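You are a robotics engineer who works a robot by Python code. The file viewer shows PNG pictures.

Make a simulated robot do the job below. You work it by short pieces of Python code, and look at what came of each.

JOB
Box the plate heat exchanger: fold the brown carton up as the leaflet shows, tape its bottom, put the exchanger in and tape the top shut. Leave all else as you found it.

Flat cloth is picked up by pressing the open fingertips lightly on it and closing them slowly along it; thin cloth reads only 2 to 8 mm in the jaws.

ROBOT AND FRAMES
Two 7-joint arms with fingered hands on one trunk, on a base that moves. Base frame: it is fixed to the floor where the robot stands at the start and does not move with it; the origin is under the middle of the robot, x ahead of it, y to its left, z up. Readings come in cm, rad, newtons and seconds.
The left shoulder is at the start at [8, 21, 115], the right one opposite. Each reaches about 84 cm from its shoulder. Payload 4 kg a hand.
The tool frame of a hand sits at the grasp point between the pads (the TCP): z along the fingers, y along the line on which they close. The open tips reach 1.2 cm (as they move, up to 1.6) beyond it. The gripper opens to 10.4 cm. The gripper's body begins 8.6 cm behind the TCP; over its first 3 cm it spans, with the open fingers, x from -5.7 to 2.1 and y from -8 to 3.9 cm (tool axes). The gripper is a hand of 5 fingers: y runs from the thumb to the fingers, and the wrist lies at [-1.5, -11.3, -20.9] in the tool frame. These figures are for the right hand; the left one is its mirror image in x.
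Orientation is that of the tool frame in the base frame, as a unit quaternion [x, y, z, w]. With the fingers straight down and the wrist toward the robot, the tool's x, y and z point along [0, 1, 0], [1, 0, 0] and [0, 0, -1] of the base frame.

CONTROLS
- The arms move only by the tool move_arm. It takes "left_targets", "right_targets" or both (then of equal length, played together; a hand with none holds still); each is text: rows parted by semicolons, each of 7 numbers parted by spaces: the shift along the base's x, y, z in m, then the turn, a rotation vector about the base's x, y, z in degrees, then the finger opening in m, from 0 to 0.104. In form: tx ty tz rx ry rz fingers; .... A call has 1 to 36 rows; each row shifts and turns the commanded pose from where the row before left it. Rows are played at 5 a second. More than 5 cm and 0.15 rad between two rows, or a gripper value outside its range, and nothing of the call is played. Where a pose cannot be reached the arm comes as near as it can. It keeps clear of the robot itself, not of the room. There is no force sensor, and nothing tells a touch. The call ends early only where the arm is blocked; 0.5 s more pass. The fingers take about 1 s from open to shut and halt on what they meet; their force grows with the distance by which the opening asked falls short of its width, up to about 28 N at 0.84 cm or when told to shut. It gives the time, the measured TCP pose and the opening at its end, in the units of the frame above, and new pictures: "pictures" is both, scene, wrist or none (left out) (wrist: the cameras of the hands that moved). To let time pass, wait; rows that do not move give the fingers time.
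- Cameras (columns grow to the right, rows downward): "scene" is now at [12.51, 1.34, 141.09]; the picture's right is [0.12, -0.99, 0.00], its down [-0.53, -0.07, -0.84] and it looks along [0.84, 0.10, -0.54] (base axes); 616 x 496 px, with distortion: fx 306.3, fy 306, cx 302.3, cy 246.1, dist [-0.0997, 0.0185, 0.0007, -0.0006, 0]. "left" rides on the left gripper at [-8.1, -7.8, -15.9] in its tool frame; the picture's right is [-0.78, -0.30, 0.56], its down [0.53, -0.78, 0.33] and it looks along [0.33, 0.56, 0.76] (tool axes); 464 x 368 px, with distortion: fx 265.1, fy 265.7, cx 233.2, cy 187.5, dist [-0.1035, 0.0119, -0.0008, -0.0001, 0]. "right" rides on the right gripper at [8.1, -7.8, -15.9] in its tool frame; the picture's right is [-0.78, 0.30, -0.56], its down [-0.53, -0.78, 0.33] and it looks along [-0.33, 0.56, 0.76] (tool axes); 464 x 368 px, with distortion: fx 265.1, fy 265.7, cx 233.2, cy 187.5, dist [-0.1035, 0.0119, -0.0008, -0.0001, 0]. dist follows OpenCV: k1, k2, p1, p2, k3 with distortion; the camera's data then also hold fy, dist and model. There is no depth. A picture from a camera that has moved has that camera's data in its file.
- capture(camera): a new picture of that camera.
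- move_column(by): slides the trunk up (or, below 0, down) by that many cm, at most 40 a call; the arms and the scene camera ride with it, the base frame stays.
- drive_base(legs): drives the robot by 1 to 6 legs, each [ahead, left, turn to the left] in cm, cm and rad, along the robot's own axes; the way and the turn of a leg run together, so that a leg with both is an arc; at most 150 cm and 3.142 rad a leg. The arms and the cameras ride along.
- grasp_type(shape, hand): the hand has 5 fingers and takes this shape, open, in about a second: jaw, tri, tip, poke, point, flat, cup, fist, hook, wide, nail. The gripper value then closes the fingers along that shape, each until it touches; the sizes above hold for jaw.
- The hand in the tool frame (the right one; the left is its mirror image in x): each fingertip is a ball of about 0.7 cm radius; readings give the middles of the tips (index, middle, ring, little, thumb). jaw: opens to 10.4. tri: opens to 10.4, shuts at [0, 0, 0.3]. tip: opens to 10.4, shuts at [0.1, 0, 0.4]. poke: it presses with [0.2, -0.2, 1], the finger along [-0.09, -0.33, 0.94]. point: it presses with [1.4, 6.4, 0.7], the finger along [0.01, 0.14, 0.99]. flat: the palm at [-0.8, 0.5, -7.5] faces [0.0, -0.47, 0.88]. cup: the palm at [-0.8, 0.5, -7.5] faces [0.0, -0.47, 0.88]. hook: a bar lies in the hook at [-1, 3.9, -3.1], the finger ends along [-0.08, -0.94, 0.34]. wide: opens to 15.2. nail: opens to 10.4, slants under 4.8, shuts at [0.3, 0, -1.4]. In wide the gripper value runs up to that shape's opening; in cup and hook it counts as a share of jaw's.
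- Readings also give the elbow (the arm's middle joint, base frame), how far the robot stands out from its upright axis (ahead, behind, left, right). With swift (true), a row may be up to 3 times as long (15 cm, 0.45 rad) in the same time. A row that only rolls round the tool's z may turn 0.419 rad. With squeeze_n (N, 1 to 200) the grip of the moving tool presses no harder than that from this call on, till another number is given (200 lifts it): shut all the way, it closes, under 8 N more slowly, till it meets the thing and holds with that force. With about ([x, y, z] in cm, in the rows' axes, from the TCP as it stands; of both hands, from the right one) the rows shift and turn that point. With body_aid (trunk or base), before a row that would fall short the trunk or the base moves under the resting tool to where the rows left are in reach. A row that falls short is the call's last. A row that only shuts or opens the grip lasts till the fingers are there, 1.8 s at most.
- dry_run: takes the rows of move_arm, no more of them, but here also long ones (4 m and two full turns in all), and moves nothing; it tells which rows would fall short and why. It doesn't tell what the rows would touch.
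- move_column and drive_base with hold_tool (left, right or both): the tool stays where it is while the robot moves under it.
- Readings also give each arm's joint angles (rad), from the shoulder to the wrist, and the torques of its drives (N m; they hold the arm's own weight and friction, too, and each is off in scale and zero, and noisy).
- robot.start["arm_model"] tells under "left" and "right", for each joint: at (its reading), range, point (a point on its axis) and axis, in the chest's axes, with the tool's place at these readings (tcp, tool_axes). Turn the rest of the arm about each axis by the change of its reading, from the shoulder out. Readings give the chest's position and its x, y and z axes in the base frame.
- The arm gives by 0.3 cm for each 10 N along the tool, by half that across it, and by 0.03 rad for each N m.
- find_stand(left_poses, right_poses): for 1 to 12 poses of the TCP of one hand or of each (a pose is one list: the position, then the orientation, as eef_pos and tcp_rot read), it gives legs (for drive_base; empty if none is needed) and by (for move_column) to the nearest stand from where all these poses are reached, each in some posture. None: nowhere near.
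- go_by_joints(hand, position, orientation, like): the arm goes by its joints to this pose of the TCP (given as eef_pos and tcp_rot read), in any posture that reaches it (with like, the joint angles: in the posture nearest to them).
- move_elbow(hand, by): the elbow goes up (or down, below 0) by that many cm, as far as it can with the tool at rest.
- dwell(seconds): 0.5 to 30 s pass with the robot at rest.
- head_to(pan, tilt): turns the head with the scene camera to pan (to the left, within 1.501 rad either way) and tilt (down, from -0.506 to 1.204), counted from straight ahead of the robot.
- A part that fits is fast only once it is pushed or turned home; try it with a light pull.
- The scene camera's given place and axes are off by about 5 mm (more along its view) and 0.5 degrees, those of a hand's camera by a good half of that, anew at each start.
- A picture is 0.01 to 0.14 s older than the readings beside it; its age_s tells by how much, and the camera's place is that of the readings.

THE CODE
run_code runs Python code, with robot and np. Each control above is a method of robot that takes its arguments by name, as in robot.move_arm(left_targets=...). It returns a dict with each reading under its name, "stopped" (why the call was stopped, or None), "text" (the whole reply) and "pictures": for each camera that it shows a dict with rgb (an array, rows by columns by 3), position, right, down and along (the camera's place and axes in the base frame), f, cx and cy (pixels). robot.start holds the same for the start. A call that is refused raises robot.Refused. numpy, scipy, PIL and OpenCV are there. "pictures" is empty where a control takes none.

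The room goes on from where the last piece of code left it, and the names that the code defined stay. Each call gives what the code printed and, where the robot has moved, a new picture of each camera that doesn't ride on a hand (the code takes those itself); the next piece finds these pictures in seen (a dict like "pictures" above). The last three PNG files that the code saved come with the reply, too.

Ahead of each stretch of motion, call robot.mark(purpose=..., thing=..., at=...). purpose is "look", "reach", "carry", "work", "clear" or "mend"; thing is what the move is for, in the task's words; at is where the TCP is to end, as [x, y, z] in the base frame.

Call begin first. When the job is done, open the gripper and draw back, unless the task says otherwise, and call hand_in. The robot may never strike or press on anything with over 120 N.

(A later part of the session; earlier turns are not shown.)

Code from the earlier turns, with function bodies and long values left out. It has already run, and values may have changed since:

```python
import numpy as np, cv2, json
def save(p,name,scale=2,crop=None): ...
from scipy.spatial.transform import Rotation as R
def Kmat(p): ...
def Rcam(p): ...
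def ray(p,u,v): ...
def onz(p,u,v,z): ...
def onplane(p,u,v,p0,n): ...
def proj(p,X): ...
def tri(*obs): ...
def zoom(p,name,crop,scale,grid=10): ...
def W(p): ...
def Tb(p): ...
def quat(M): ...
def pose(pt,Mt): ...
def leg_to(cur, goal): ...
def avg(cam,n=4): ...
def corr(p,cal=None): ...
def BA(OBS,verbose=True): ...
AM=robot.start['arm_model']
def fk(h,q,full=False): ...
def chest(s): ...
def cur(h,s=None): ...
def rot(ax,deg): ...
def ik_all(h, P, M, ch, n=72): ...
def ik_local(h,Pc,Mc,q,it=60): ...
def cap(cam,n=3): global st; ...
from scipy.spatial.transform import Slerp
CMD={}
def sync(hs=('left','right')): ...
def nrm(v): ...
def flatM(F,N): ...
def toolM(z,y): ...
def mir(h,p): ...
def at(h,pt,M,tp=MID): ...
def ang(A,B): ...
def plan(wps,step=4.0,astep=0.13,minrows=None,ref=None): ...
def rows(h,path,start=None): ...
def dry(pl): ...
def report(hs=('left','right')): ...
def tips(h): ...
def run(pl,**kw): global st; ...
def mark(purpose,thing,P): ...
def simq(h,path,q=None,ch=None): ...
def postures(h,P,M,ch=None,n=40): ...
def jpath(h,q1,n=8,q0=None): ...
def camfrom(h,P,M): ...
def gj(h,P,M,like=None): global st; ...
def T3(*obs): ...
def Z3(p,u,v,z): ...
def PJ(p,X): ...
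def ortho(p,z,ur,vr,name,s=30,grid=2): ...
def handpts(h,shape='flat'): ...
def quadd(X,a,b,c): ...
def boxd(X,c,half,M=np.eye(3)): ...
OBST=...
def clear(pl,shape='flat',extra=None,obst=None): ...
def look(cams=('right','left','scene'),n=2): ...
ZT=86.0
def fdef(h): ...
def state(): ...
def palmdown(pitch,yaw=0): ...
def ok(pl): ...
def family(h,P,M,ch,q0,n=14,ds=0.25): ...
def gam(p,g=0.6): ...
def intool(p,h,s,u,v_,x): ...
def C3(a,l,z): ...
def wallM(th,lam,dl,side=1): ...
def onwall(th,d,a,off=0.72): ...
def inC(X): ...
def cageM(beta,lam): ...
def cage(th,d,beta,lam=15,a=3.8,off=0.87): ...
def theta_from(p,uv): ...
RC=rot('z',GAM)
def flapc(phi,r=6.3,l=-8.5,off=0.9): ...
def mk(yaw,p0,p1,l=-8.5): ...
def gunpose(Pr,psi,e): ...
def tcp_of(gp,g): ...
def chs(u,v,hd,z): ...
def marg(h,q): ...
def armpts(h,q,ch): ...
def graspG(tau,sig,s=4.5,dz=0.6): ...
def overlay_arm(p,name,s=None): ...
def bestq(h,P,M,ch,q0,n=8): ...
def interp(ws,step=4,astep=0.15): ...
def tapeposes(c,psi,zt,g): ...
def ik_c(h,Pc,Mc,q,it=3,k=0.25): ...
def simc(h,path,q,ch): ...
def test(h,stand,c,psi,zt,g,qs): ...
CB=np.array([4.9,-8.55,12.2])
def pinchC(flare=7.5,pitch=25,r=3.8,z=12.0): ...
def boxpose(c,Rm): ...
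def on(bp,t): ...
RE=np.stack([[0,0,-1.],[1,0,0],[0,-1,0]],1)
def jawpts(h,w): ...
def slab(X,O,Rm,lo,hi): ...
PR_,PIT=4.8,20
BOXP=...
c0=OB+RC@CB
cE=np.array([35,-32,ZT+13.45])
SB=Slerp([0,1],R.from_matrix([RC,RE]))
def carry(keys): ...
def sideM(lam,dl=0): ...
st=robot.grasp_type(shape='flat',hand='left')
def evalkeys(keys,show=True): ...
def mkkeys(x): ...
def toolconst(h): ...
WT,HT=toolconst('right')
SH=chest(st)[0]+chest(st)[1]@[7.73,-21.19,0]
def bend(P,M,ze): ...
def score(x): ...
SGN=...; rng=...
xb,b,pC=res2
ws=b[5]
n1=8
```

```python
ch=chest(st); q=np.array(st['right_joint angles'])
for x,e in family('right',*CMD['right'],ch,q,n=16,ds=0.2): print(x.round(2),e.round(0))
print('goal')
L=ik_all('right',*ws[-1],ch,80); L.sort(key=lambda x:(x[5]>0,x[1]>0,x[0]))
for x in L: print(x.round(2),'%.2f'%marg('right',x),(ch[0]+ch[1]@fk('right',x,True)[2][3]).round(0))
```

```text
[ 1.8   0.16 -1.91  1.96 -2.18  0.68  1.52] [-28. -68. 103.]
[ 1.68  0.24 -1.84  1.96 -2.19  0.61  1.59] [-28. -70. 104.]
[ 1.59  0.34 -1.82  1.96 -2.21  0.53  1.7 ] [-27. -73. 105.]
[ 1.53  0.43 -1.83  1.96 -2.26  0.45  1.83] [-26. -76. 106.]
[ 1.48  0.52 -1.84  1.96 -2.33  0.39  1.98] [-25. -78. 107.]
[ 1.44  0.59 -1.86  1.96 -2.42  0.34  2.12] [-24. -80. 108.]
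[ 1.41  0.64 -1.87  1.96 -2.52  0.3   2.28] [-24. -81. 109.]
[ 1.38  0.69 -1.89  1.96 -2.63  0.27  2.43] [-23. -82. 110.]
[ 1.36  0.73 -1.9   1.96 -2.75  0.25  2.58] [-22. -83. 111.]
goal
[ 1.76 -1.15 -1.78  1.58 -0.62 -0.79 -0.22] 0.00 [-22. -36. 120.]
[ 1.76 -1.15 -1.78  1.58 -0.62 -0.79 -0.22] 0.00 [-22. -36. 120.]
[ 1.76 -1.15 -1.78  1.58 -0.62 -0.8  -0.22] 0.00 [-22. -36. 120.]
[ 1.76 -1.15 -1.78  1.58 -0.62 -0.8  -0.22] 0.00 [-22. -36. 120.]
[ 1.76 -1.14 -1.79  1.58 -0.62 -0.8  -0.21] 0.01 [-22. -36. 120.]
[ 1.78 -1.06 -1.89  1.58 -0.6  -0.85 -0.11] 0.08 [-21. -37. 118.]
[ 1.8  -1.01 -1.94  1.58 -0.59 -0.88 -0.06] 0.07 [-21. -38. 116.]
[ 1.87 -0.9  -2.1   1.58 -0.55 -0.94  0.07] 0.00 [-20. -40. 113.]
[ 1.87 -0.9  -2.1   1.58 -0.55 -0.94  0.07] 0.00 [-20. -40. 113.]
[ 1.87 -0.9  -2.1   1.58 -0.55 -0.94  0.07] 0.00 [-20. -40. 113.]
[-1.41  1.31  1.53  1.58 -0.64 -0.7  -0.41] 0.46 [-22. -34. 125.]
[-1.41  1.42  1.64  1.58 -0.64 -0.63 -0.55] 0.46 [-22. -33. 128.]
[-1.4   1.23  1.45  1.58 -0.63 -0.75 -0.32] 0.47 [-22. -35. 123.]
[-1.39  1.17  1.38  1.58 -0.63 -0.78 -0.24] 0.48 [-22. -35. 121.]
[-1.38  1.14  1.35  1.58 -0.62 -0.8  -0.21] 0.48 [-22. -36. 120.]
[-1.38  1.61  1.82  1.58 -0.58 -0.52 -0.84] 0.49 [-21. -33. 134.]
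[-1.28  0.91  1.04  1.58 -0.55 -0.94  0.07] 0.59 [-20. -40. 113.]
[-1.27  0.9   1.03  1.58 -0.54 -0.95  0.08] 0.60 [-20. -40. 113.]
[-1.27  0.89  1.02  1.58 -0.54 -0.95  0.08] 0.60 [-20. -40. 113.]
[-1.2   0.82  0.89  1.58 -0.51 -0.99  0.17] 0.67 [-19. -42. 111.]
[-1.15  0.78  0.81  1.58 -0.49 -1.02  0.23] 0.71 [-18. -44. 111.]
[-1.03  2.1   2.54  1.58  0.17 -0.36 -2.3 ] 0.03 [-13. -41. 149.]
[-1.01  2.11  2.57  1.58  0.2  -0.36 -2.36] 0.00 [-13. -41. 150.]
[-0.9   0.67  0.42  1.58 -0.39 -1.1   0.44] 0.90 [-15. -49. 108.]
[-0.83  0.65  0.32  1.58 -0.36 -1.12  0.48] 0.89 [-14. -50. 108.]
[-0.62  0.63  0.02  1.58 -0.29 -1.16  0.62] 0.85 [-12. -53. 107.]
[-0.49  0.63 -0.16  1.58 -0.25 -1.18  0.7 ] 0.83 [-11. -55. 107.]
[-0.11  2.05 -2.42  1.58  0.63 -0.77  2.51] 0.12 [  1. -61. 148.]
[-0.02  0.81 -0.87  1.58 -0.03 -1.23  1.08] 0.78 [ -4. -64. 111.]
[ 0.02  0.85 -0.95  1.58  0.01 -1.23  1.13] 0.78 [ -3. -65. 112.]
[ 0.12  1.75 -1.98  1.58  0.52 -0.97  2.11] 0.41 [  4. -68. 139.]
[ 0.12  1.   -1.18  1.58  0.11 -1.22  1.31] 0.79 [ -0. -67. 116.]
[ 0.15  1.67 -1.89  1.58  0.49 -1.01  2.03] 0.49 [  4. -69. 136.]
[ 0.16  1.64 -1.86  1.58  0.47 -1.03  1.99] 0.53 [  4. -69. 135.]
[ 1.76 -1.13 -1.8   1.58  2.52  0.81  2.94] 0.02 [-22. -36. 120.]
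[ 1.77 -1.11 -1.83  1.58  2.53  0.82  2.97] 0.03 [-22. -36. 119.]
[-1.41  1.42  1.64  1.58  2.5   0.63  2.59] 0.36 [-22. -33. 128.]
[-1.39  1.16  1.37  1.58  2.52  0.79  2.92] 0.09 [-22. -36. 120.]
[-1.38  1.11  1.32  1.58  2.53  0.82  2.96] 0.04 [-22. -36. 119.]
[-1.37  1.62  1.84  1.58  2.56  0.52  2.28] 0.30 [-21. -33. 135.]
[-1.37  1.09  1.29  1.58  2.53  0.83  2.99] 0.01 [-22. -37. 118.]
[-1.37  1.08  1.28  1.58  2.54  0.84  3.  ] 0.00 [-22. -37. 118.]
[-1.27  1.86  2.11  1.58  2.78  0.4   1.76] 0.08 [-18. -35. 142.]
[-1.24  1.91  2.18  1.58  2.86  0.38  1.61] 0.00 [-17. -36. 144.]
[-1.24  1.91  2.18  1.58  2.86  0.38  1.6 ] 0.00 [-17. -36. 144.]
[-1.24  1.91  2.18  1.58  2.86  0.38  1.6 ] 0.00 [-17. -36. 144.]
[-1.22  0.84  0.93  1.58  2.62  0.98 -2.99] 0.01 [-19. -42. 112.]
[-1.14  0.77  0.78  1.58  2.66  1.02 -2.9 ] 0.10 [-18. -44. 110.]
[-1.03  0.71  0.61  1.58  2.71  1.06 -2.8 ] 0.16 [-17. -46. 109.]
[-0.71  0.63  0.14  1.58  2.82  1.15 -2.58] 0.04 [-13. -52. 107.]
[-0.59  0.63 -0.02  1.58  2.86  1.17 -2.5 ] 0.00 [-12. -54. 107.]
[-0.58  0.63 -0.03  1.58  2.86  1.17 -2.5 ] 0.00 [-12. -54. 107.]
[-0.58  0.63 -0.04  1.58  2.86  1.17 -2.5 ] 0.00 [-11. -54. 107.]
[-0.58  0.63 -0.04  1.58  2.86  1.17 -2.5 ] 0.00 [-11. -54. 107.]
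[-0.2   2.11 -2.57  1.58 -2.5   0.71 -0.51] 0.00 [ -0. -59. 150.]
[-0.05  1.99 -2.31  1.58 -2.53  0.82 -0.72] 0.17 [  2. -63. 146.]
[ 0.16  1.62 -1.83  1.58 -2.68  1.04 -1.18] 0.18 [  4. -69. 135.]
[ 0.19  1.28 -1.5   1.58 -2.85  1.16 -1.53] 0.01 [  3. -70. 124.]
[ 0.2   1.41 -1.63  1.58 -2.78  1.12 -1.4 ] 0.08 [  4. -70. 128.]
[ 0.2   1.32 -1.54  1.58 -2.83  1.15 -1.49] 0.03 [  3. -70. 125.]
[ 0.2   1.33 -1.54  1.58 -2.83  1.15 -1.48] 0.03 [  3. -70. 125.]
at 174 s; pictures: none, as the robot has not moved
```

```python
q_now=np.array(st['right_joint angles'])
def boxfromtool(P,M,fl):
    t=pinchC(fl,PIT,PR_); Rm=M@t[1].T; return P-Rm@t[0],Rm
LH=CMD['left'][0]+handpts('left')[:,:3]@CMD['left'][1].T
def jsweep(q1,show=False):
    out=[]
    for t in np.linspace(0,1,15):
        P,M=fk('right',q_now+(q1-q_now)*t); P=ch[0]+ch[1]@P; M=ch[1]@M; O,Rm=boxfromtool(P,M,13+5*t); X=O+BOXP@Rm.T
        out.append((X[:,2].min()-ZT,OBST['leaflet'](X).min(),OBST['exch'](X).min(),np.linalg.norm(X[:,None]-LH[None],axis=2).min()))
        if show: print(P.round(0),(O+Rm@CB).round(0),np.round(out[-1],1))
    return np.min(out,0).round(1)
for dz in (4.5,8):
    Pg,Mg=on(boxpose(cE+[0,0,dz],RE),pinchC(20,PIT,PR_))
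    for sd in ([-0.49,0.63,-0.16,1.58,-0.25,-1.18,0.7],[0.02,0.85,-0.95,1.58,0.01,-1.23,1.13],[0.15,1.2,-1.4,1.58,0.2,-1.2,1.5],[0.15,1.67,-1.89,1.58,0.49,-1.01,2.03]):
        q1,e=ik_local('right',ch[1].T@(Pg-ch[0]),ch[1].T@Mg,np.array(sd)); print(dz,q1.round(2),jsweep(q1))
q1,e=ik_local('right',ch[1].T@(Pg-ch[0]),ch[1].T@Mg,np.array([0.02,0.85,-0.95,1.58,0.01,-1.23,1.13])); jsweep(q1,True)
```

```text
4.5 [-0.49  0.66 -0.15  1.56 -0.22 -1.22  0.69] [ 4.4  5.2  4.7 11.5]
4.5 [ 0.01  0.87 -0.93  1.56  0.05 -1.25  1.12] [ 4.4  7.7  4.7 11.5]
4.5 [ 0.17  1.19 -1.37  1.56  0.28 -1.19  1.48] [ 4.4  7.7  4.7 11.5]
4.5 [ 0.15  1.68 -1.88  1.56  0.55 -0.99  1.99] [ 3.7  7.7  4.7 10.2]
8 [-0.49  0.74 -0.15  1.58 -0.2  -1.31  0.67] [ 4.4  5.4  6.2 11.7]
8 [-0.01  0.95 -0.89  1.58  0.11 -1.33  1.09] [ 4.4  7.7  6.2 11.7]
8 [ 0.16  1.26 -1.32  1.58  0.36 -1.25  1.44] [ 4.4  7.7  6.2 11.7]
8 [ 0.16  1.76 -1.83  1.58  0.66 -1.    1.93] [ 4.2  7.7  6.2 11.4]
[ 18. -51. 108.] [ 31. -45. 108.] [ 4.4  7.7 20.  25.1]
[ 19. -49. 111.] [ 31. -43. 113.] [ 8.7 10.1 21.9 20.8]
[ 20. -47. 114.] [ 32. -42. 117.] [13.3 11.9 25.9 18. ]
[ 22. -47. 117.] [ 34. -42. 122.] [17.8 13.1 28.7 18. ]
[ 23. -47. 120.] [ 35. -43. 125.] [21.8 13.6 30.5 19.8]
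[ 25. -47. 122.] [ 37. -44. 128.] [25.  13.4 32.8 21.2]
[ 26. -47. 124.] [ 39. -45. 129.] [27.1 12.5 35.  23.4]
[ 28. -47. 125.] [ 41. -47. 130.] [27.8 11.1 36.4 26.1]
[ 30. -47. 126.] [ 43. -48. 129.] [27.2  9.6 36.7 27. ]
[ 31. -46. 125.] [ 45. -48. 127.] [25.2  9.3 35.4 26.2]
[ 32. -44. 124.] [ 45. -46. 124.] [22.1 11.  31.8 24.8]
[ 32. -42. 122.] [ 45. -44. 120.] [17.9 13.4 26.3 22.7]
[ 31. -39. 121.] [ 43. -41. 116.] [13.7 16.2 19.2 19.4]
[ 28. -36. 119.] [ 40. -37. 112.] [10.3 20.1 11.2 15.5]
[ 25. -32. 117.] [ 35. -32. 108.] [ 8.  24.   6.2 11.7]
at 174 s; pictures: none, as the robot has not moved
```

```python
Pg,Mg=on(boxpose(cE+[0,0,5.5],RE),pinchC(20,PIT,PR_))
q1,e=ik_local('right',ch[1].T@(Pg-ch[0]),ch[1].T@Mg,np.array([0.1,1.05,-1.15,1.56,0.18,-1.24,1.3])); print(q1,jsweep(q1))
mark('carry','brown carton',Pg); gj('right',Pg,Mg,q1); o=look(('right','left','scene')); print(st['right_fingertips'])
```

```text
[ 0.11  1.05 -1.16  1.57  0.19 -1.25  1.29] [ 4.4  7.7  4.9 11.5]
Traceback (most recent call last):
  File "code106", line 3, in <module>
    mark('carry','brown carton',Pg); gj('right',Pg,Mg,q1); o=look(('right','left','scene')); print(st['right_fingertips'])
                                     ~~^^^^^^^^^^^^^^^^^^
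  File "code17", line 6, in gj
    st=robot.go_by_joints(**kw); CMD[h]=(np.array(P,float),M); print('stopped',st['stopped']); report([h])
Refused: it found no way there; nothing moved
at 174 s; pictures: scene
```

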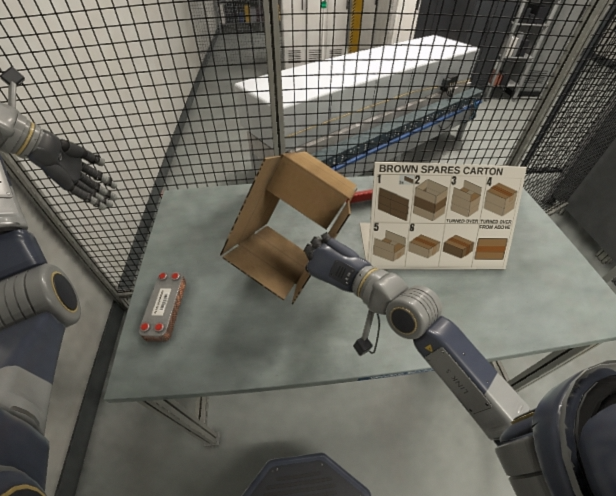

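```python
def jdev(q1):
    Ps=np.array([ch[0]+ch[1]@fk('right',q_now+(q1-q_now)*t)[0] for t in np.linspace(0,1,21)]); a,b_=Ps[0],Ps[-1]; d=b_-a
    t=np.clip((Ps-a)@d/max(d@d,1e-6),0,1); return np.linalg.norm(Ps-(a+t[:,None]*d),axis=1).max().round(1),np.linalg.norm(Ps-(a+np.linspace(0,1,21)[:,None]*d),axis=1).max().round(1),(Ps[:,2].min()-min(a[2],b_[2])).round(1)
print(jdev(q1))
cand=[]
for i in (7,9,11,13,16,21):
    P,M,_=pC['right'][i]; L=[x for x in ik_all('right',P,M,ch,60) if x[5]<0 and x[1]>0 and marg('right',x)>0.1]
    L.sort(key=lambda x:np.linalg.norm(x-q_now))
    for x in L[:1]+L[3:4]+L[8:9]: print(i,x.round(2),'dist %.2f'%np.linalg.norm(x-q_now),jdev(x),jsweep(x),(ch[0]+ch[1]@fk('right',x,True)[2][3]).round(0)); cand.append((i,x))
```

```text
(np.float64(13.0), np.float64(13.0), np.float64(0.0))
7 [ 1.03  1.31 -2.17  1.96 -0.93 -0.53  1.27] dist 2.07 (np.float64(6.4), np.float64(6.5), np.float64(0.0)) [ 3.6  6.3 16.9 19.8] [-11. -89. 126.]
7 [ 1.27  0.92 -1.97  1.96 -0.28 -0.24  0.26] dist 2.80 (np.float64(5.9), np.float64(6.1), np.float64(0.0)) [ 3.6  6.3 19.3 19.3] [-19. -86. 115.]
9 [ 0.89  1.25 -2.04  2.03 -0.51 -0.71  1.06] dist 2.53 (np.float64(6.4), np.float64(8.2), np.float64(0.0)) [ 3.1  7.7 18.6 14.4] [ -8. -86. 124.]
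9 [ 1.    1.02 -1.94  2.03 -0.37 -0.6   0.69] dist 2.66 (np.float64(6.8), np.float64(8.3), np.float64(0.0)) [ 3.1  7.7 18.6 15.5] [-12. -86. 118.]
9 [-1.18  1.48  2.19  2.03  0.23 -1.45 -2.74] dist 7.53 (np.float64(64.9), np.float64(65.5), np.float64(0.0)) [ 3.1  0.1 18.6 19.2] [-15. -34. 131.]
11 [ 0.66  1.32 -1.96  2.04 -0.27 -0.96  1.17] dist 2.86 (np.float64(6.5), np.float64(9.5), np.float64(0.0)) [ 2.9  7.7 17.4 11.9] [ -3. -82. 126.]
11 [ 0.26  1.9  -2.43  2.04 -0.22 -1.14  1.96] dist 3.26 (np.float64(11.1), np.float64(13.8), np.float64(-0.1)) [-1.2  7.7  3.1 13.6] [  2. -71. 144.]
11 [-0.93  0.11  0.55  2.04  0.12 -0.81 -0.66] dist 5.12 (np.float64(24.7), np.float64(25.6), np.float64(0.0)) [ 2.9  6.2 17.4 14.2] [-25. -61. 103.]
13 [ 0.42  1.54 -1.97  2.01 -0.03 -1.13  1.51] dist 3.18 (np.float64(5.0), np.float64(9.4), np.float64(0.0)) [ 2.9  7.7 13.   8.6] [  2. -77. 133.]
13 [ 0.22  1.88 -2.24  2.01  0.03 -1.13  1.94] dist 3.41 (np.float64(7.2), np.float64(11.3), np.float64(0.0)) [1.3 7.7 5.1 9.8] [  2. -70. 143.]
13 [-1.45  0.39  1.06  2.01 -0.12 -0.91 -0.57] dist 5.51 (np.float64(31.9), np.float64(32.5), np.float64(0.0)) [ 2.9  7.7 16.  11. ] [-25. -52. 105.]
16 [ 0.22  0.71 -1.13  1.88 -0.12 -1.2   0.72] dist 3.36 (np.float64(14.9), np.float64(15.3), np.float64(0.0)) [ 4.   7.7 11.9  9.5] [ -7. -68. 109.]
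16 [ 0.21  1.79 -2.03  1.88  0.25 -1.12  1.91] dist 3.51 (np.float64(4.8), np.float64(7.8), np.float64(0.0)) [4.  7.7 6.5 7.2] [  3. -70. 140.]
16 [-1.35  0.58  0.92  1.88 -0.34 -0.98 -0.26] dist 5.17 (np.float64(33.8), np.float64(34.1), np.float64(0.0)) [ 4.   7.7 11.9  9.5] [-23. -47. 107.]
21 [ 0.12  1.   -1.18  1.58  0.11 -1.22  1.31] dist 3.44 (np.float64(12.4), np.float64(12.5), np.float64(0.0)) [ 4.4  7.7  4.6 11.5] [ -0. -67. 116.]
21 [ 0.15  1.67 -1.89  1.58  0.49 -1.01  2.03] dist 3.65 (np.float64(4.4), np.float64(5.0), np.float64(0.0)) [3.8 7.7 4.6 9.7] [  4. -69. 136.]
21 [-1.2   0.82  0.89  1.58 -0.51 -0.99  0.17] dist 4.86 (np.float64(37.4), np.float64(37.4), np.float64(0.0)) [ 4.4  6.1  4.6 11.5] [-19. -42. 111.]
at 174 s; pictures: none, as the robot has not moved
```

```python
done=None
tries=[(Pg,Mg,[0.17,1.55,-1.75,1.57,0.45,-1.07,1.88],'hover'),(*pC['right'][16][:2],[0.25,1.5,-1.8,1.88,0.18,-1.18,1.6],16),(*pC['right'][9][:2],[0.89,1.25,-2.04,2.03,-0.51,-0.71,1.06],9)]
for P,M,sd,nm in tries:
    q1,e=ik_local('right',ch[1].T@(P-ch[0]),ch[1].T@M,np.array(sd)); cl=jsweep(q1); print(nm,q1.round(2),jdev(q1),cl)
    if cl.min()<2.8: continue
    try:
        mark('carry','brown carton',P); gj('right',P,M,q1); done=nm; break
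    except robot.Refused as ex: print('refused',ex)
if done is not None: o=look(('right','left','scene')); print(st['right_fingertips'])
```

```text
hover [ 0.18  1.58 -1.73  1.57  0.52 -1.06  1.84] (np.float64(3.7), np.float64(4.0), np.float64(0.0)) [ 4.4  7.7  4.9 11.5]
refused it found no way there; nothing moved
16 [ 0.31  1.52 -1.81  1.88  0.17 -1.18  1.6 ] (np.float64(5.0), np.float64(7.8), np.float64(0.0)) [ 4.   7.7 11.3  9.5]
refused it found no way there; nothing moved
9 [ 0.89  1.25 -2.04  2.03 -0.51 -0.71  1.06] (np.float64(6.4), np.float64(8.2), np.float64(0.0)) [ 3.1  7.7 18.6 14.4]
refused it found no way there; nothing moved
at 174 s; pictures: scene
```

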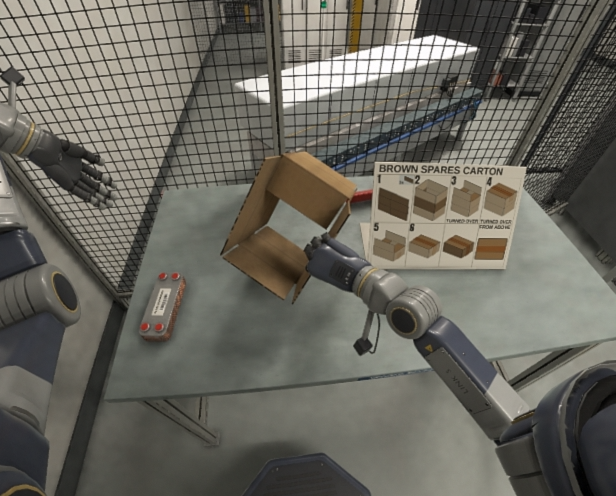

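```python
import time
On,Rn=boxfromtool(*CMD['right'],11.5); cn=On+Rn@CB; SN=Slerp([0,1],R.from_matrix([Rn,RE])); cH=cE+[0,0,5.5]
print(cn,np.degrees(ang(Rn,RE)))
def mk2(x):
    K=[(cn+(cH-cn)*0.3+[0,0,2]+x[0:3]*6,0.3,14,x[3:6]*20),(cn+(cH-cn)*0.65+[0,0,2]+x[6:9]*6,0.65,17,x[9:12]*20),(cH,1.0,20,np.zeros(3))]
    return [(c,R.from_rotvec(np.radians(d)).as_matrix()@SN(t).as_matrix(),fl) for c,t,fl,d in K]
fam=family('right',*CMD['right'],ch,q_now,n=2,ds=0.2); Q0=[fam[0][0],q_now,fam[-1][0]]
def score2(x,full=False):
    K=mk2(x); ws=[on(boxpose(c,Rm),pinchC(fl,PIT,PR_)) for c,Rm,fl in K]; I=plan({'right':ws},step=4,astep=0.14)['right']
    X=np.concatenate([(lambda b:b[0]+BOXP@b[1].T)(boxfromtool(P,M,15)) for P,M,_ in I[:-2]])
    cl=min(OBST['leaflet'](X).min()-5,X[:,2].min()-ZT-3,OBST['exch'](X).min()-4,np.linalg.norm(X[:,None]-LH[None,::3],axis=2).min()-6)
    sc=[]
    for q0_ in (Q0 if full else Q0[1:2]):
        s=simq('right',I,q0_); m=min(marg('right',q[0]) for q in s); dq=np.abs(np.diff([q0_]+[q[0] for q in s],axis=0)).max()
        sc.append((1 if s[-1][0][5]<0 and s[-1][0][1]>0 else 0)+min(m,0.3)-0.5*max(dq-0.3,0)-max(q[1] for q in s)*0.2)
    return np.min(sc)+0.15*min(cl,0)-0.015*len(I),cl,len(I),s,ws
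rng=np.random.default_rng(2); t0=time.time(); R_=[]
while time.time()-t0<25:
    x=rng.normal(size=12)*0.9; R_.append((score2(x)[0],x))
R_.sort(key=lambda a:-a[0]); print(len(R_),[round(r[0],2) for r in R_[:8]])
top=sorted([(score2(x,True)[0],i) for i,(s_,x) in enumerate(R_[:10])])[::-1]; xb=R_[top[0][1]][1]; b=score2(xb,True); t0=time.time()
while time.time()-t0<30:
    x=xb*rng.uniform(0.9,1.0)+rng.normal(size=12)*0.2; r=score2(x,True)
    if r[0]>b[0]: xb,b=x,r
print(xb.round(2),b[:3]); ws=b[4]; pD=plan({'right':ws},step=2.8,astep=0.11)
for x,w in zip(simq('right',pD['right']),pD['right']): print(x[0].round(2),x[2].round(0),w[0].round(0))
ok(pD)
```

```text
[ 30.95 -45.07 108.29] 86.50554980282621
38 [np.float64(0.55), np.float64(-0.04), np.float64(-0.13), np.float64(-0.51), np.float64(-0.87), np.float64(-1.23), np.float64(-1.25), np.float64(-1.42)]
[-0.43 -1.15  0.33 -0.18 -1.12  1.26 -0.1  -0.36 -0.14  0.87 -0.76 -0.43] (np.float64(0.8151561185328096), np.float64(0.5334698306580821), 16)
[ 1.38  0.91 -1.94  1.91 -1.88  0.06  1.87] [-22. -87. 115.] [ 19. -53. 108.]
[ 1.19  1.36 -2.19  1.84 -1.87 -0.44  2.22] [-15. -91. 128.] [ 19. -55. 108.]
[ 1.14  1.47 -2.28  1.76 -2.01 -0.64  2.46] [-13. -91. 131.] [ 19. -56. 109.]
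[ 1.1   1.5  -2.33  1.67 -2.11 -0.79  2.6 ] [-12. -90. 132.] [ 19. -56. 109.]
[ 1.12  1.46 -2.31  1.7  -2.04 -0.76  2.59] [-13. -90. 131.] [ 19. -56. 109.]
[ 1.14  1.4  -2.28  1.74 -1.97 -0.71  2.55] [-14. -90. 129.] [ 19. -55. 109.]
[ 1.16  1.32 -2.24  1.77 -1.87 -0.64  2.48] [-14. -90. 126.] [ 19. -54. 109.]
[ 1.17  1.21 -2.19  1.81 -1.76 -0.57  2.36] [-15. -90. 123.] [ 19. -52. 109.]
[ 1.18  1.08 -2.13  1.84 -1.6  -0.5   2.19] [-16. -88. 120.] [ 19. -50. 109.]
[ 1.17  0.95 -2.08  1.86 -1.41 -0.47  1.97] [-17. -86. 116.] [ 19. -48. 109.]
[ 1.12  0.85 -2.04  1.87 -1.21 -0.52  1.77] [-16. -84. 114.] [ 19. -46. 109.]
[ 1.03  0.77 -2.    1.87 -1.07 -0.62  1.66] [-15. -82. 112.] [ 19. -44. 109.]
[ 0.93  0.69 -1.93  1.86 -0.99 -0.71  1.6 ] [-14. -80. 110.] [ 19. -42. 109.]
[ 0.82  0.62 -1.84  1.84 -0.94 -0.79  1.56] [-14. -77. 109.] [ 19. -40. 109.]
[ 0.7   0.55 -1.73  1.82 -0.9  -0.87  1.54] [-14. -74. 107.] [ 19. -39. 109.]
[ 0.56  0.57 -1.6   1.82 -0.72 -0.94  1.43] [-12. -73. 108.] [ 20. -37. 110.]
[ 0.43  0.63 -1.46  1.81 -0.53 -1.02  1.36] [-10. -72. 108.] [ 20. -36. 110.]
[ 0.31  0.72 -1.35  1.78 -0.34 -1.1   1.32] [ -7. -70. 110.] [ 21. -35. 111.]
[ 0.22  0.81 -1.25  1.73 -0.17 -1.17  1.28] [ -4. -69. 112.] [ 22. -34. 112.]
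[ 0.14  0.9  -1.16  1.66 -0.01 -1.22  1.26] [ -2. -68. 113.] [ 24. -33. 113.]
[ 0.08  0.99 -1.08  1.57  0.14 -1.26  1.22] [ -0. -66. 115.] [ 25. -32. 114.]
dry [21] every row is in reach
right fingertips at the last pose, as now bent (base frame): [[84.3, 16.0, 114.4], [84.9, 14.5, 113.9], [85.6, 13.1, 113.6], [86.1, 11.3, 114.2], [83.4, 15.1, 114.0]]
at 174 s; pictures: scene
```

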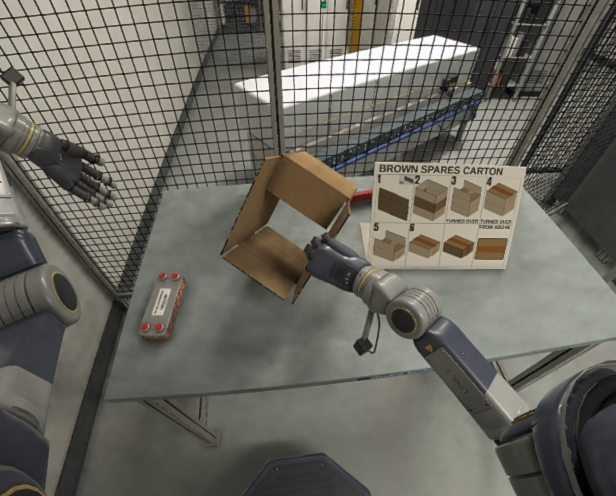

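```python
mark('carry','brown carton',ws[-1][0]); run({'right':pD['right'][:4]})
rest={'right':pD['right'][4:]}
if st['right_joint angles'][5]<-0.2 and simq('right',rest['right'])[-1][0][5]<0 and ok(rest):
    run(rest)
o=look(('right','left','scene')); print(st['right_fingertips'])
```

```text
right tcp [ 18.77 -56.27 108.84] err [-0.23  0.02  0.14] rot [-0.1   0.17  0.2 ] w 0.0 elbow [-13.09 -90.23 131.89] q [1.119, 1.496, -2.323, 1.693, -2.129, -0.777, 2.604]
dry [17] every row is in reach
right fingertips at the last pose, as now bent (base frame): [[84.3, 16.0, 114.4], [84.9, 14.6, 113.9], [85.5, 13.0, 113.6], [86.1, 11.2, 114.2], [83.4, 15.1, 114.0]]
right tcp [ 24.77 -31.66 114.41] err [-0.04  0.14  0.05] rot [-0.06 -0.18 -0.38] w 0.0 elbow [ -0.73 -66.06 115.42] q [0.075, 0.981, -1.07, 1.587, 0.126, -1.278, 1.227]
[[0.51, 0.13, 0.38], [-1.2, -0.11, 0.25], [-2.62, -0.19, 0.06], [-4.2, 0.11, -1.27], [-0.01, -1.09, 0.23]]
at 180 s; pictures: scene, r.png, l.png, s.png
```

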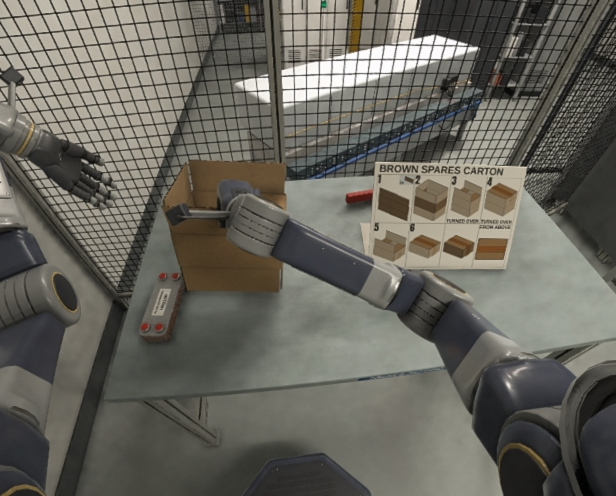

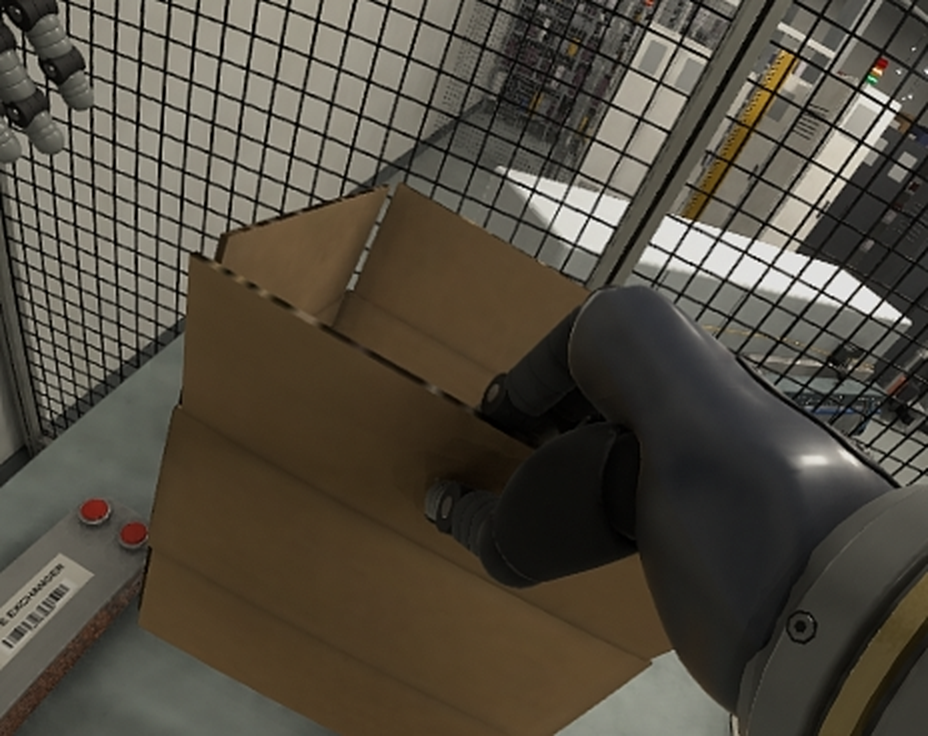

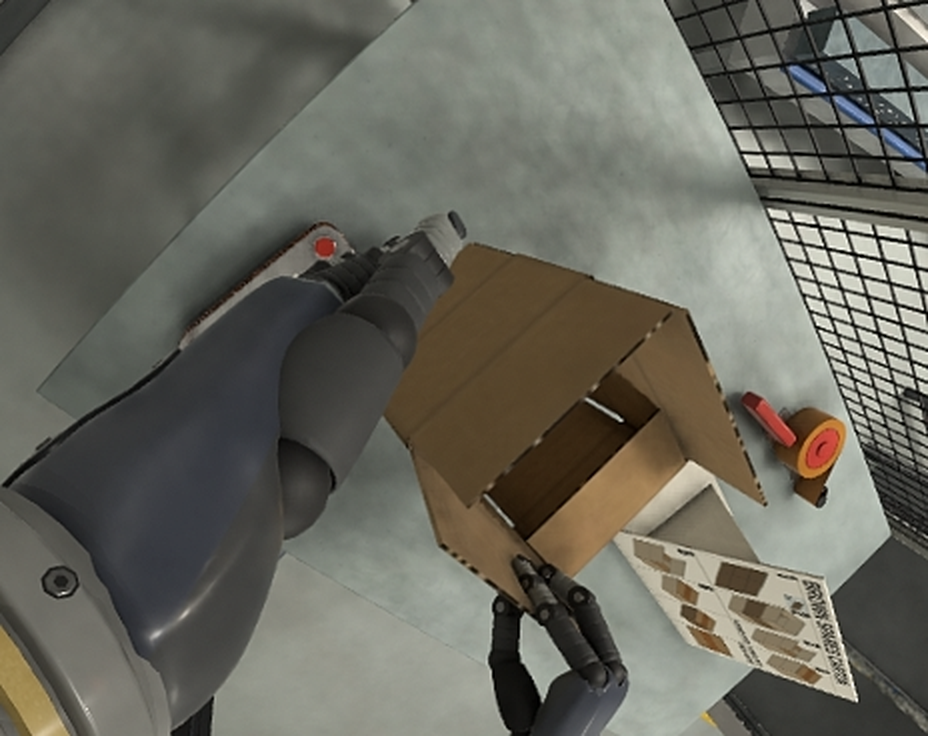

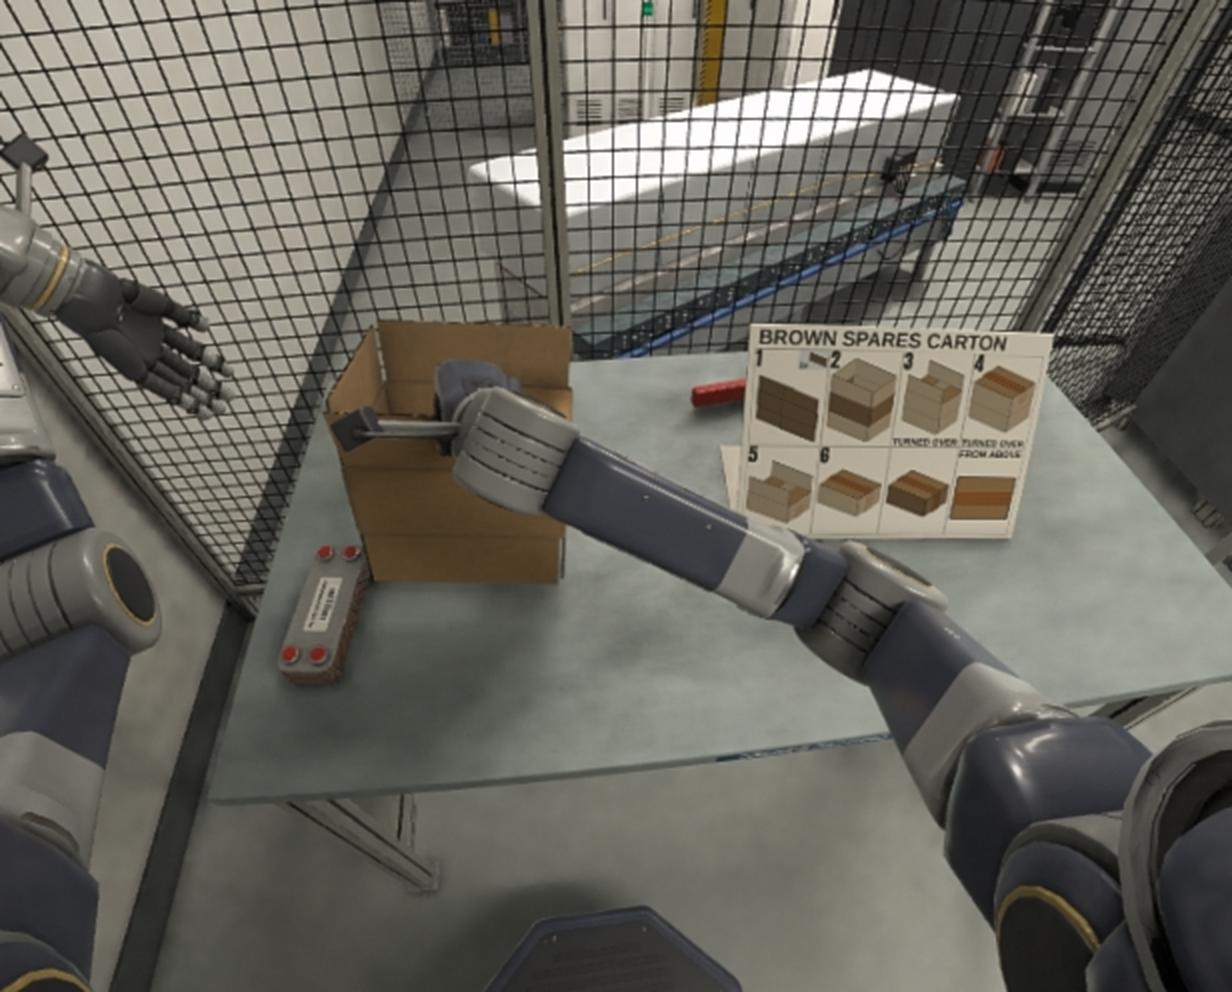

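```python
from scipy.optimize import least_squares
def fitbox(obs,O0,R0,shear=True,prior=0.02):
    def pts(x,X):
        X=np.array(X,float).copy(); X[:,1]+=X[:,2]*np.sin(x[6]) if shear else 0
        return O0+x[:3]+X@(R.from_rotvec(x[3:6]).as_matrix()@R0).T
    def res(x): return np.r_[np.concatenate([PJ(p,pts(x,[X]))[0]-np.array(uv) for p,X,uv in obs]),prior*x[:3],x[3:7]*prior*20]
    r=least_squares(res,np.zeros(7),loss='soft_l1'); x=r.x
    print('res',r.fun[:-7].round(1),'shear',np.degrees(x[6]).round(1)); return O0+x[:3],R.from_rotvec(x[3:6]).as_matrix()@R0
S,Lc,Rc_=o['scene'],o['left'],o['right']
obs=[(S,(18.35,-17.1,0.1),(186.8,290.3)),(S,(18.35,-17.1,24.3),(279.8,291.2)),(S,(-8.55,0,0.1),(189.3,160.3)),(S,(-8.55,0,24.3),(285.3,162.8)),
     (Lc,(-8.55,0,0.1),(343.8,155.2)),(Lc,(-8.55,0,24.3),(382.8,251.8)),(Lc,(0,0,0.1),(295.8,138.2)),(Lc,(18.35,0,0.1),(232.8,121.2)),
     (Rc_,(0,-17.1,0.1),(89.8,202.3)),(Rc_,(9.8,-17.1,0.1),(74.8,273.3)),(Rc_,(18.35,-17.1,0.1),(69.3,311.3)),(Rc_,(-8.55,0,0.1),(200.3,91.3)),(Rc_,(0,0,0.1),(173.3,145.3))]
Of,Rf=fitbox(obs,*boxpose(cH,RE)); print(Of+Rf@CB,np.degrees(R.from_matrix(Rf@RE.T).as_rotvec()))
for X in ((18.35,0,0),(18.35,0,24.4),(18.35,-17.1,0),(18.35,-17.1,24.4)): print((Of+Rf@X).round(1))
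Pc_,Mc_=cur('right'); print('tcp in box',Rf.T@(Pc_-Of)); print((Rf.T@Mc_).round(2),pinchC(20,PIT,PR_)[1].round(2))
```

```text
res [-2.3 -1.5  0.8 -1.1 -2.5 -1.1  3.1  0.4 -3.3 -1.  -0.3  0.2 -2.4  1.5  0.7  0.7  1.4  0.7  0.4 -2.5 -2.5 -0.3 -1.  -0.9  1.4  1.1] shear 3.3
[ 32.18 -32.09 103.68] [ 5.62  7.51 -6.57]
[ 40.4 -19.5  90.3]
[ 37.5 -43.7  88.1]
[ 23.6 -17.7  92.7]
[ 20.6 -41.8  90.5]
tcp in box [ -4.72 -17.36  11.7 ]
[[-0.2  -0.46  0.87]
 [-0.25  0.88  0.4 ]
 [-0.95 -0.14 -0.3 ]] [[-0.32 -0.34  0.88]
 [-0.12  0.94  0.32]
 [-0.94 -0.   -0.34]]
at 180 s; pictures: none, as the robot has not moved
```

```python
zoom(S,'s.png',(155,150,300,300),7,10); zoom(Lc,'l.png',(185,110,395,315),5,10); zoom(Rc_,'r.png',(60,80,340,368),4,20)
```

```text
at 180 s; pictures: s.png, l.png, r.png
```

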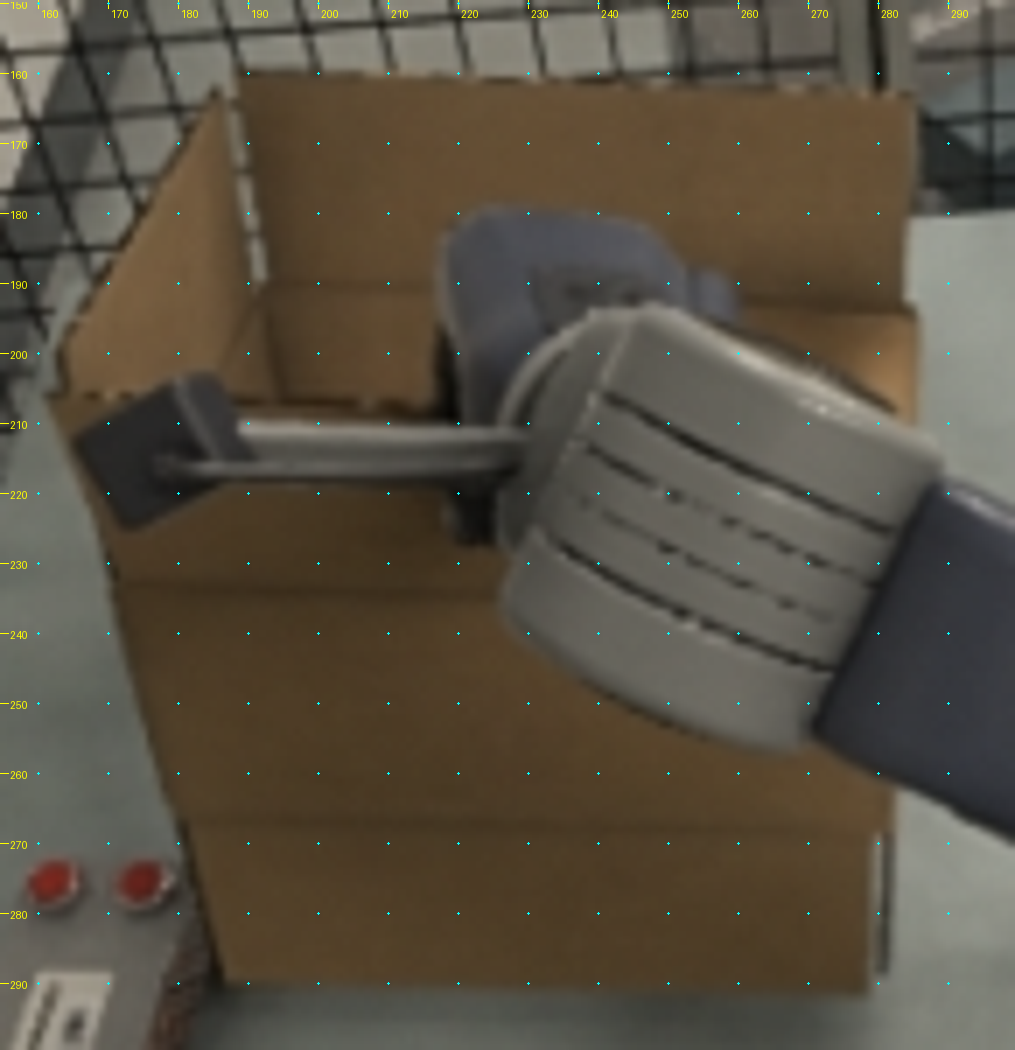

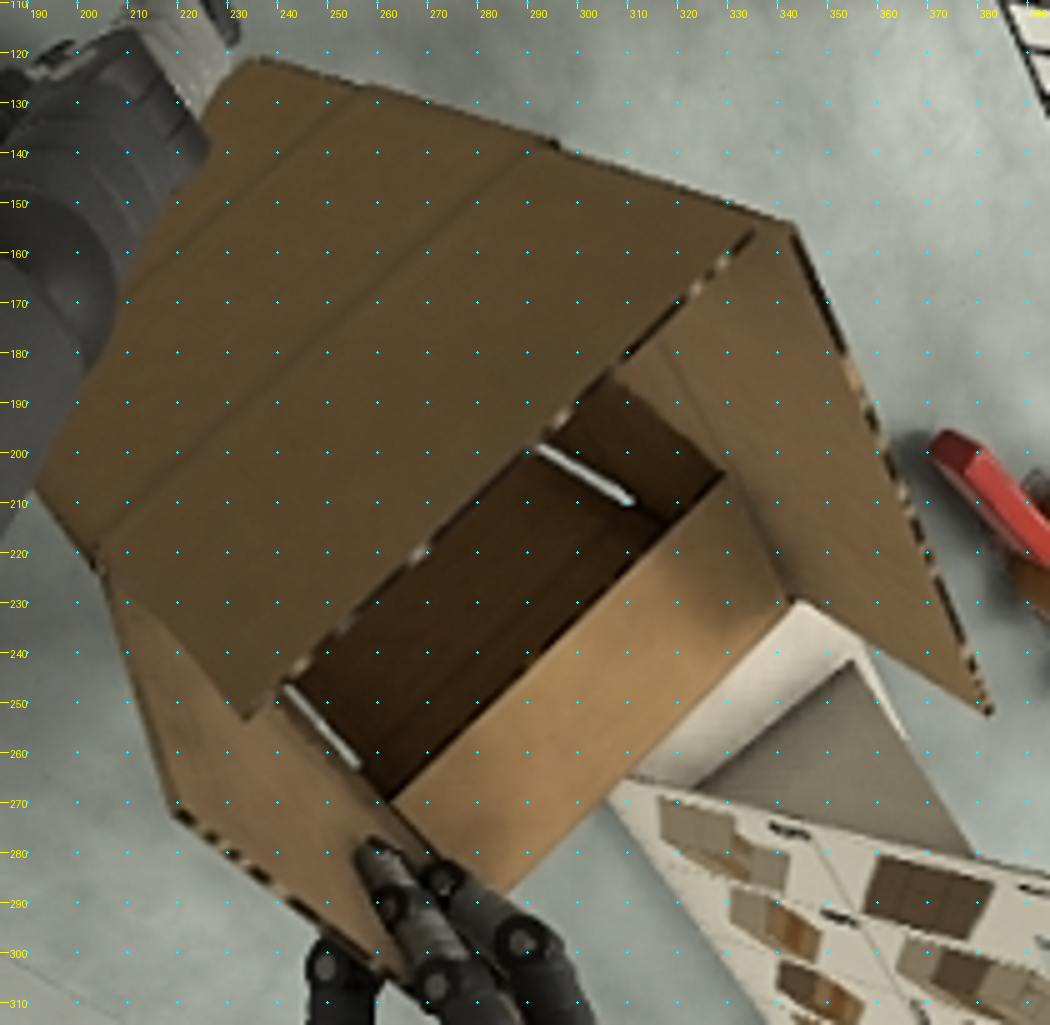

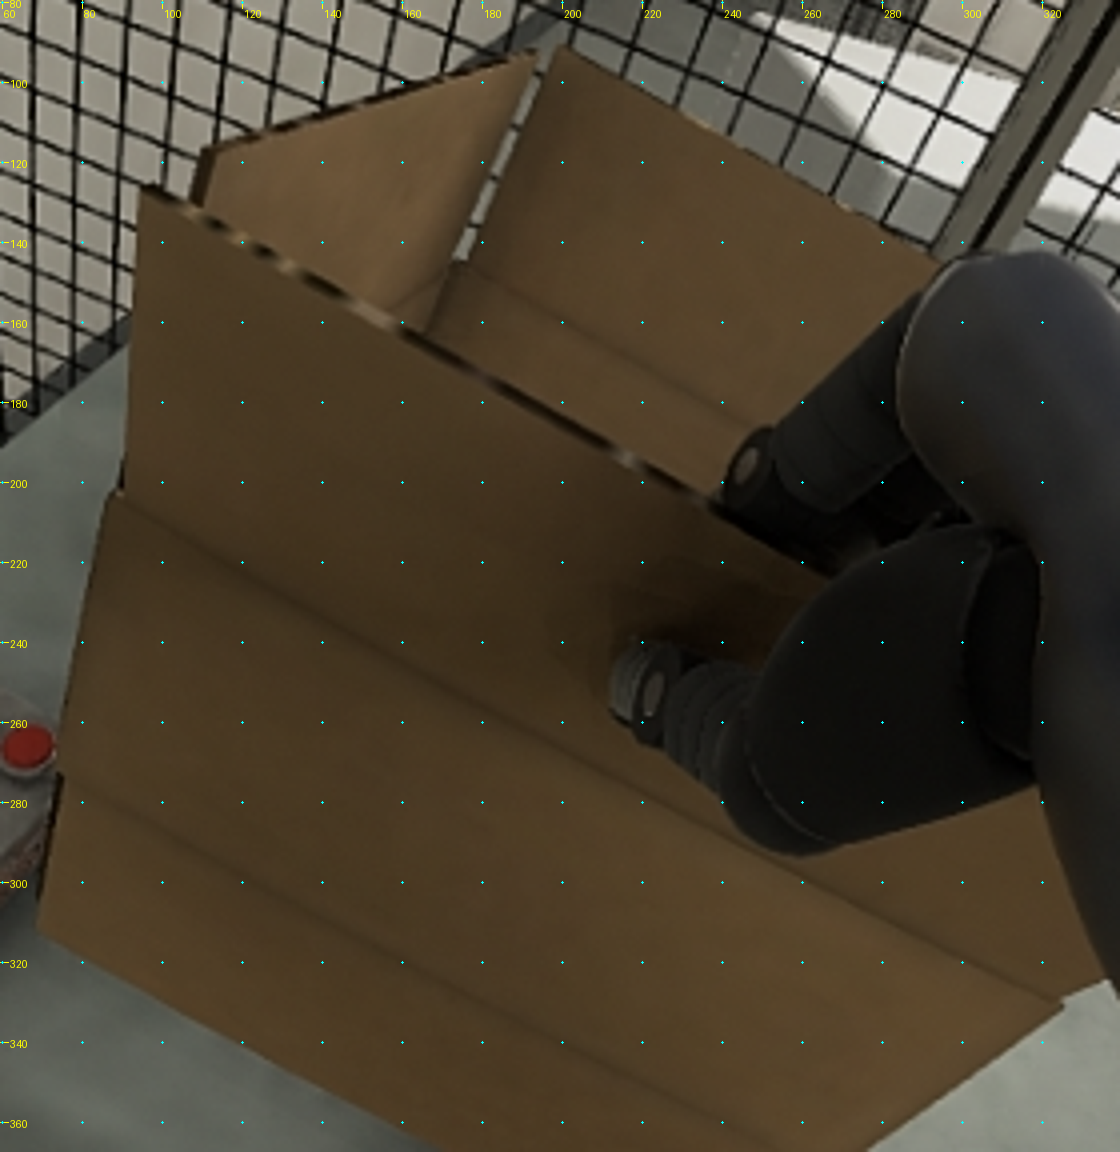

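```python
def cpt(d,name):
    L_,W_,H_,f,g_,an,af=d
    side,end,lev=name   # side N/F, end l/r, lev: T flap top, h flap hinge, U wall upper, D wall lower, B bottom flap tip, S short flap top, b short flap bottom
    l=-W_ if side=='N' else 0; z=0 if end=='l' else L_; sg=1 if end=='l' else -1; so=-1 if side=='N' else 1; a=an if side=='N' else af
    return {'T':[-f*np.cos(a),l+so*f*np.sin(a),z+sg*g_],'h':[0,l,z+sg*g_],'U':[0,l,z],'D':[H_,l,z],'B':[H_+f,l,z+sg*g_],'S':[-f+0.3,l-so*g_,z],'b':[H_+f-0.3,l-so*g_,z]}[lev]
obs=[(S,'NlU',(170.5,232.5)),(S,'NlD',(180,266.5)),(S,'NrD',(282.2,268.3)),(S,'NlB',(186.5,290)),(S,'NrB',(278.5,291.3)),(S,'FlT',(188.5,159.5)),(S,'FrT',(285.3,163.2)),(S,'Frh',(283.3,193)),(S,'Flh',(193,190.5)),(S,'NlT',(161.3,206)),
 (Lc,'FlT',(343,154.5)),(Lc,'FrT',(382.5,252)),(Lc,'Frh',(343.5,229.5)),(Lc,'FlU',(295.5,138)),(Lc,'FlS',(335.5,155.5)),(Lc,'NlS',(233.5,253.5)),(Lc,'NlT',(219.5,272.5)),(Lc,'NlU',(203.5,223)),(Lc,'Flb',(234,121)),
 (Rc_,'NlT',(95,126)),(Rc_,'NlU',(86.5,202.5)),(Rc_,'Nlh',(90,202)),(Rc_,'NlD',(73,273)),(Rc_,'NlB',(68.5,311.5)),(Rc_,'NrU',(325,330.5)),(Rc_,'FlT',(199,90.5)),(Rc_,'Flh',(175,144.5)),(Rc_,'NlS',(111,116.5)),(Rc_,'FlS',(193,93))]
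def fit2(obs,O0,R0,d0,free=1.0):
    def pts(x,nm):
        X=np.array(cpt(d0+x[7:],nm),float); X[2]+=X[1]*np.sin(x[6]); return O0+x[:3]+R.from_rotvec(x[3:6]).as_matrix()@R0@X
    def res(x): return np.r_[np.concatenate([PJ(p,pts(x,nm))[0]-np.array(uv) for p,nm,uv in obs]),x[7:12]/free,x[12:]*1.0,x[6]*3]
    r=least_squares(res,np.zeros(14),loss='soft_l1'); x=r.x
    print('res',r.fun[:-8].round(1),'shear',np.degrees(x[6]).round(1),'dims',(d0+x[7:])[:5].round(2),'flaps',np.degrees((d0+x[7:])[5:]).round(1)); return O0+x[:3],R.from_rotvec(x[3:6]).as_matrix()@R0,d0+x[7:]
D0=np.array([24.4,17.3,9.8,8.55,0.5,0.2,0])
Of,Rf,Df=fit2(obs,Of,Rf,D0); print(Of+Rf@CB,np.degrees(R.from_matrix(Rf@RE.T).as_rotvec()))
for nm in ('FlB','FrB','NlB','NrB'): print(nm,(Of+Rf@cpt(Df,nm)).round(1))
print('tcp in box',Rf.T@(Pc_-Of))
```

```text
res [-1.7 -0.4 -2.1 -0.1 -1.8  0.6 -0.8 -0.6 -0.8  0.  -1.2 -0.7 -0.1 -0.3  0.3 -0.2 -1.  -1.1 -2.  -0.6 -1.1 -0.1 -0.8 -0.9  0.2 -0.4 -1.6  0.5 -0.1 -0.7 -2.6
  0.8 -1.7 -1.6 -1.8 -0.6 -1.1  0.2  0.  -0.2  1.2 -0.3  1.6  2.5  0.1 -0.4  0.5  0.4  3.1  0.1  1.5 -0.3  1.2  0.9  0.5  0.4  2.1 -1.7] shear 2.6 dims [24.15 17.17 10.45  8.38  0.39] flaps [12.8  1.6]
[ 32.83 -32.38 103.69] [ 5.57  6.35 -4.08]
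FlB [ 40.7 -19.8  90. ]
FrB [ 38.9 -43.   87.9]
NlB [ 23.7 -18.7  92. ]
NrB [ 21.9 -41.9  89.8]
tcp in box [ -4.77 -17.81  11.1 ]
at 180 s; pictures: none, as the robot has not moved
```

```python
BL,BW,BH,BF=24.15,17.2,10.4,8.4; CB=np.array([BH/2,-BW/2,BL/2])
tb=(Rf.T@(CMD['right'][0]-Of),Rf.T@CMD['right'][1])
cE=np.array([35,-32.3,ZT+BF+BH/2])
P1,M1=on(boxpose(cE+[0,0,1.6],RE),tb); P2,M2=on(boxpose(cE+[0,0,-0.1],RE),tb)
hinge=cE+[-BW/2,0,BH/2]; Rr=rot('v',4); P3=hinge+Rr@(P2-hinge)+[0,0,-0.15]; M3=rot('v',12)@M2
print(P1,P2,P3)
p=plan({'right':[(P1,M1),(P2,M2),(P3,M3)]},step=[1.5,0.8,1],astep=[0.07,0.1,0.09])
if ok(p):
    mark('carry','brown carton',P3); run(p); o=look(('right','left','scene')); print(st['right_fingertips'],st['right_joint torques'])
```

```text
[ 25.84 -31.47 111.14] [ 25.84 -31.47 109.44] [ 26.17 -31.47 109.32]
dry [9] every row is in reach
right fingertips at the last pose, as now bent (base frame): [[85.4, 16.7, 109.2], [86.1, 15.2, 108.8], [86.7, 13.8, 108.7], [87.6, 12.2, 109.6], [84.6, 15.7, 109.0]]
right tcp [ 26.17 -31.47 109.56] err [0.   0.   0.24] rot [-0.23 -0.3   0.16] w 0.0 elbow [ -0.38 -66.12 115.75] q [0.072, 0.998, -1.096, 1.433, 0.272, -1.185, 1.087]
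[[0.51, 0.13, 0.38], [-1.03, -0.05, 0.32], [-2.67, 0.0, -0.07], [-4.2, 0.11, -1.27], [-0.01, -1.09, 0.23]] [-0.68, 11.47, 4.15, 3.42, -0.47, 0.34, 0.0]
at 182 s; pictures: scene, r.png, l.png, s.png
```

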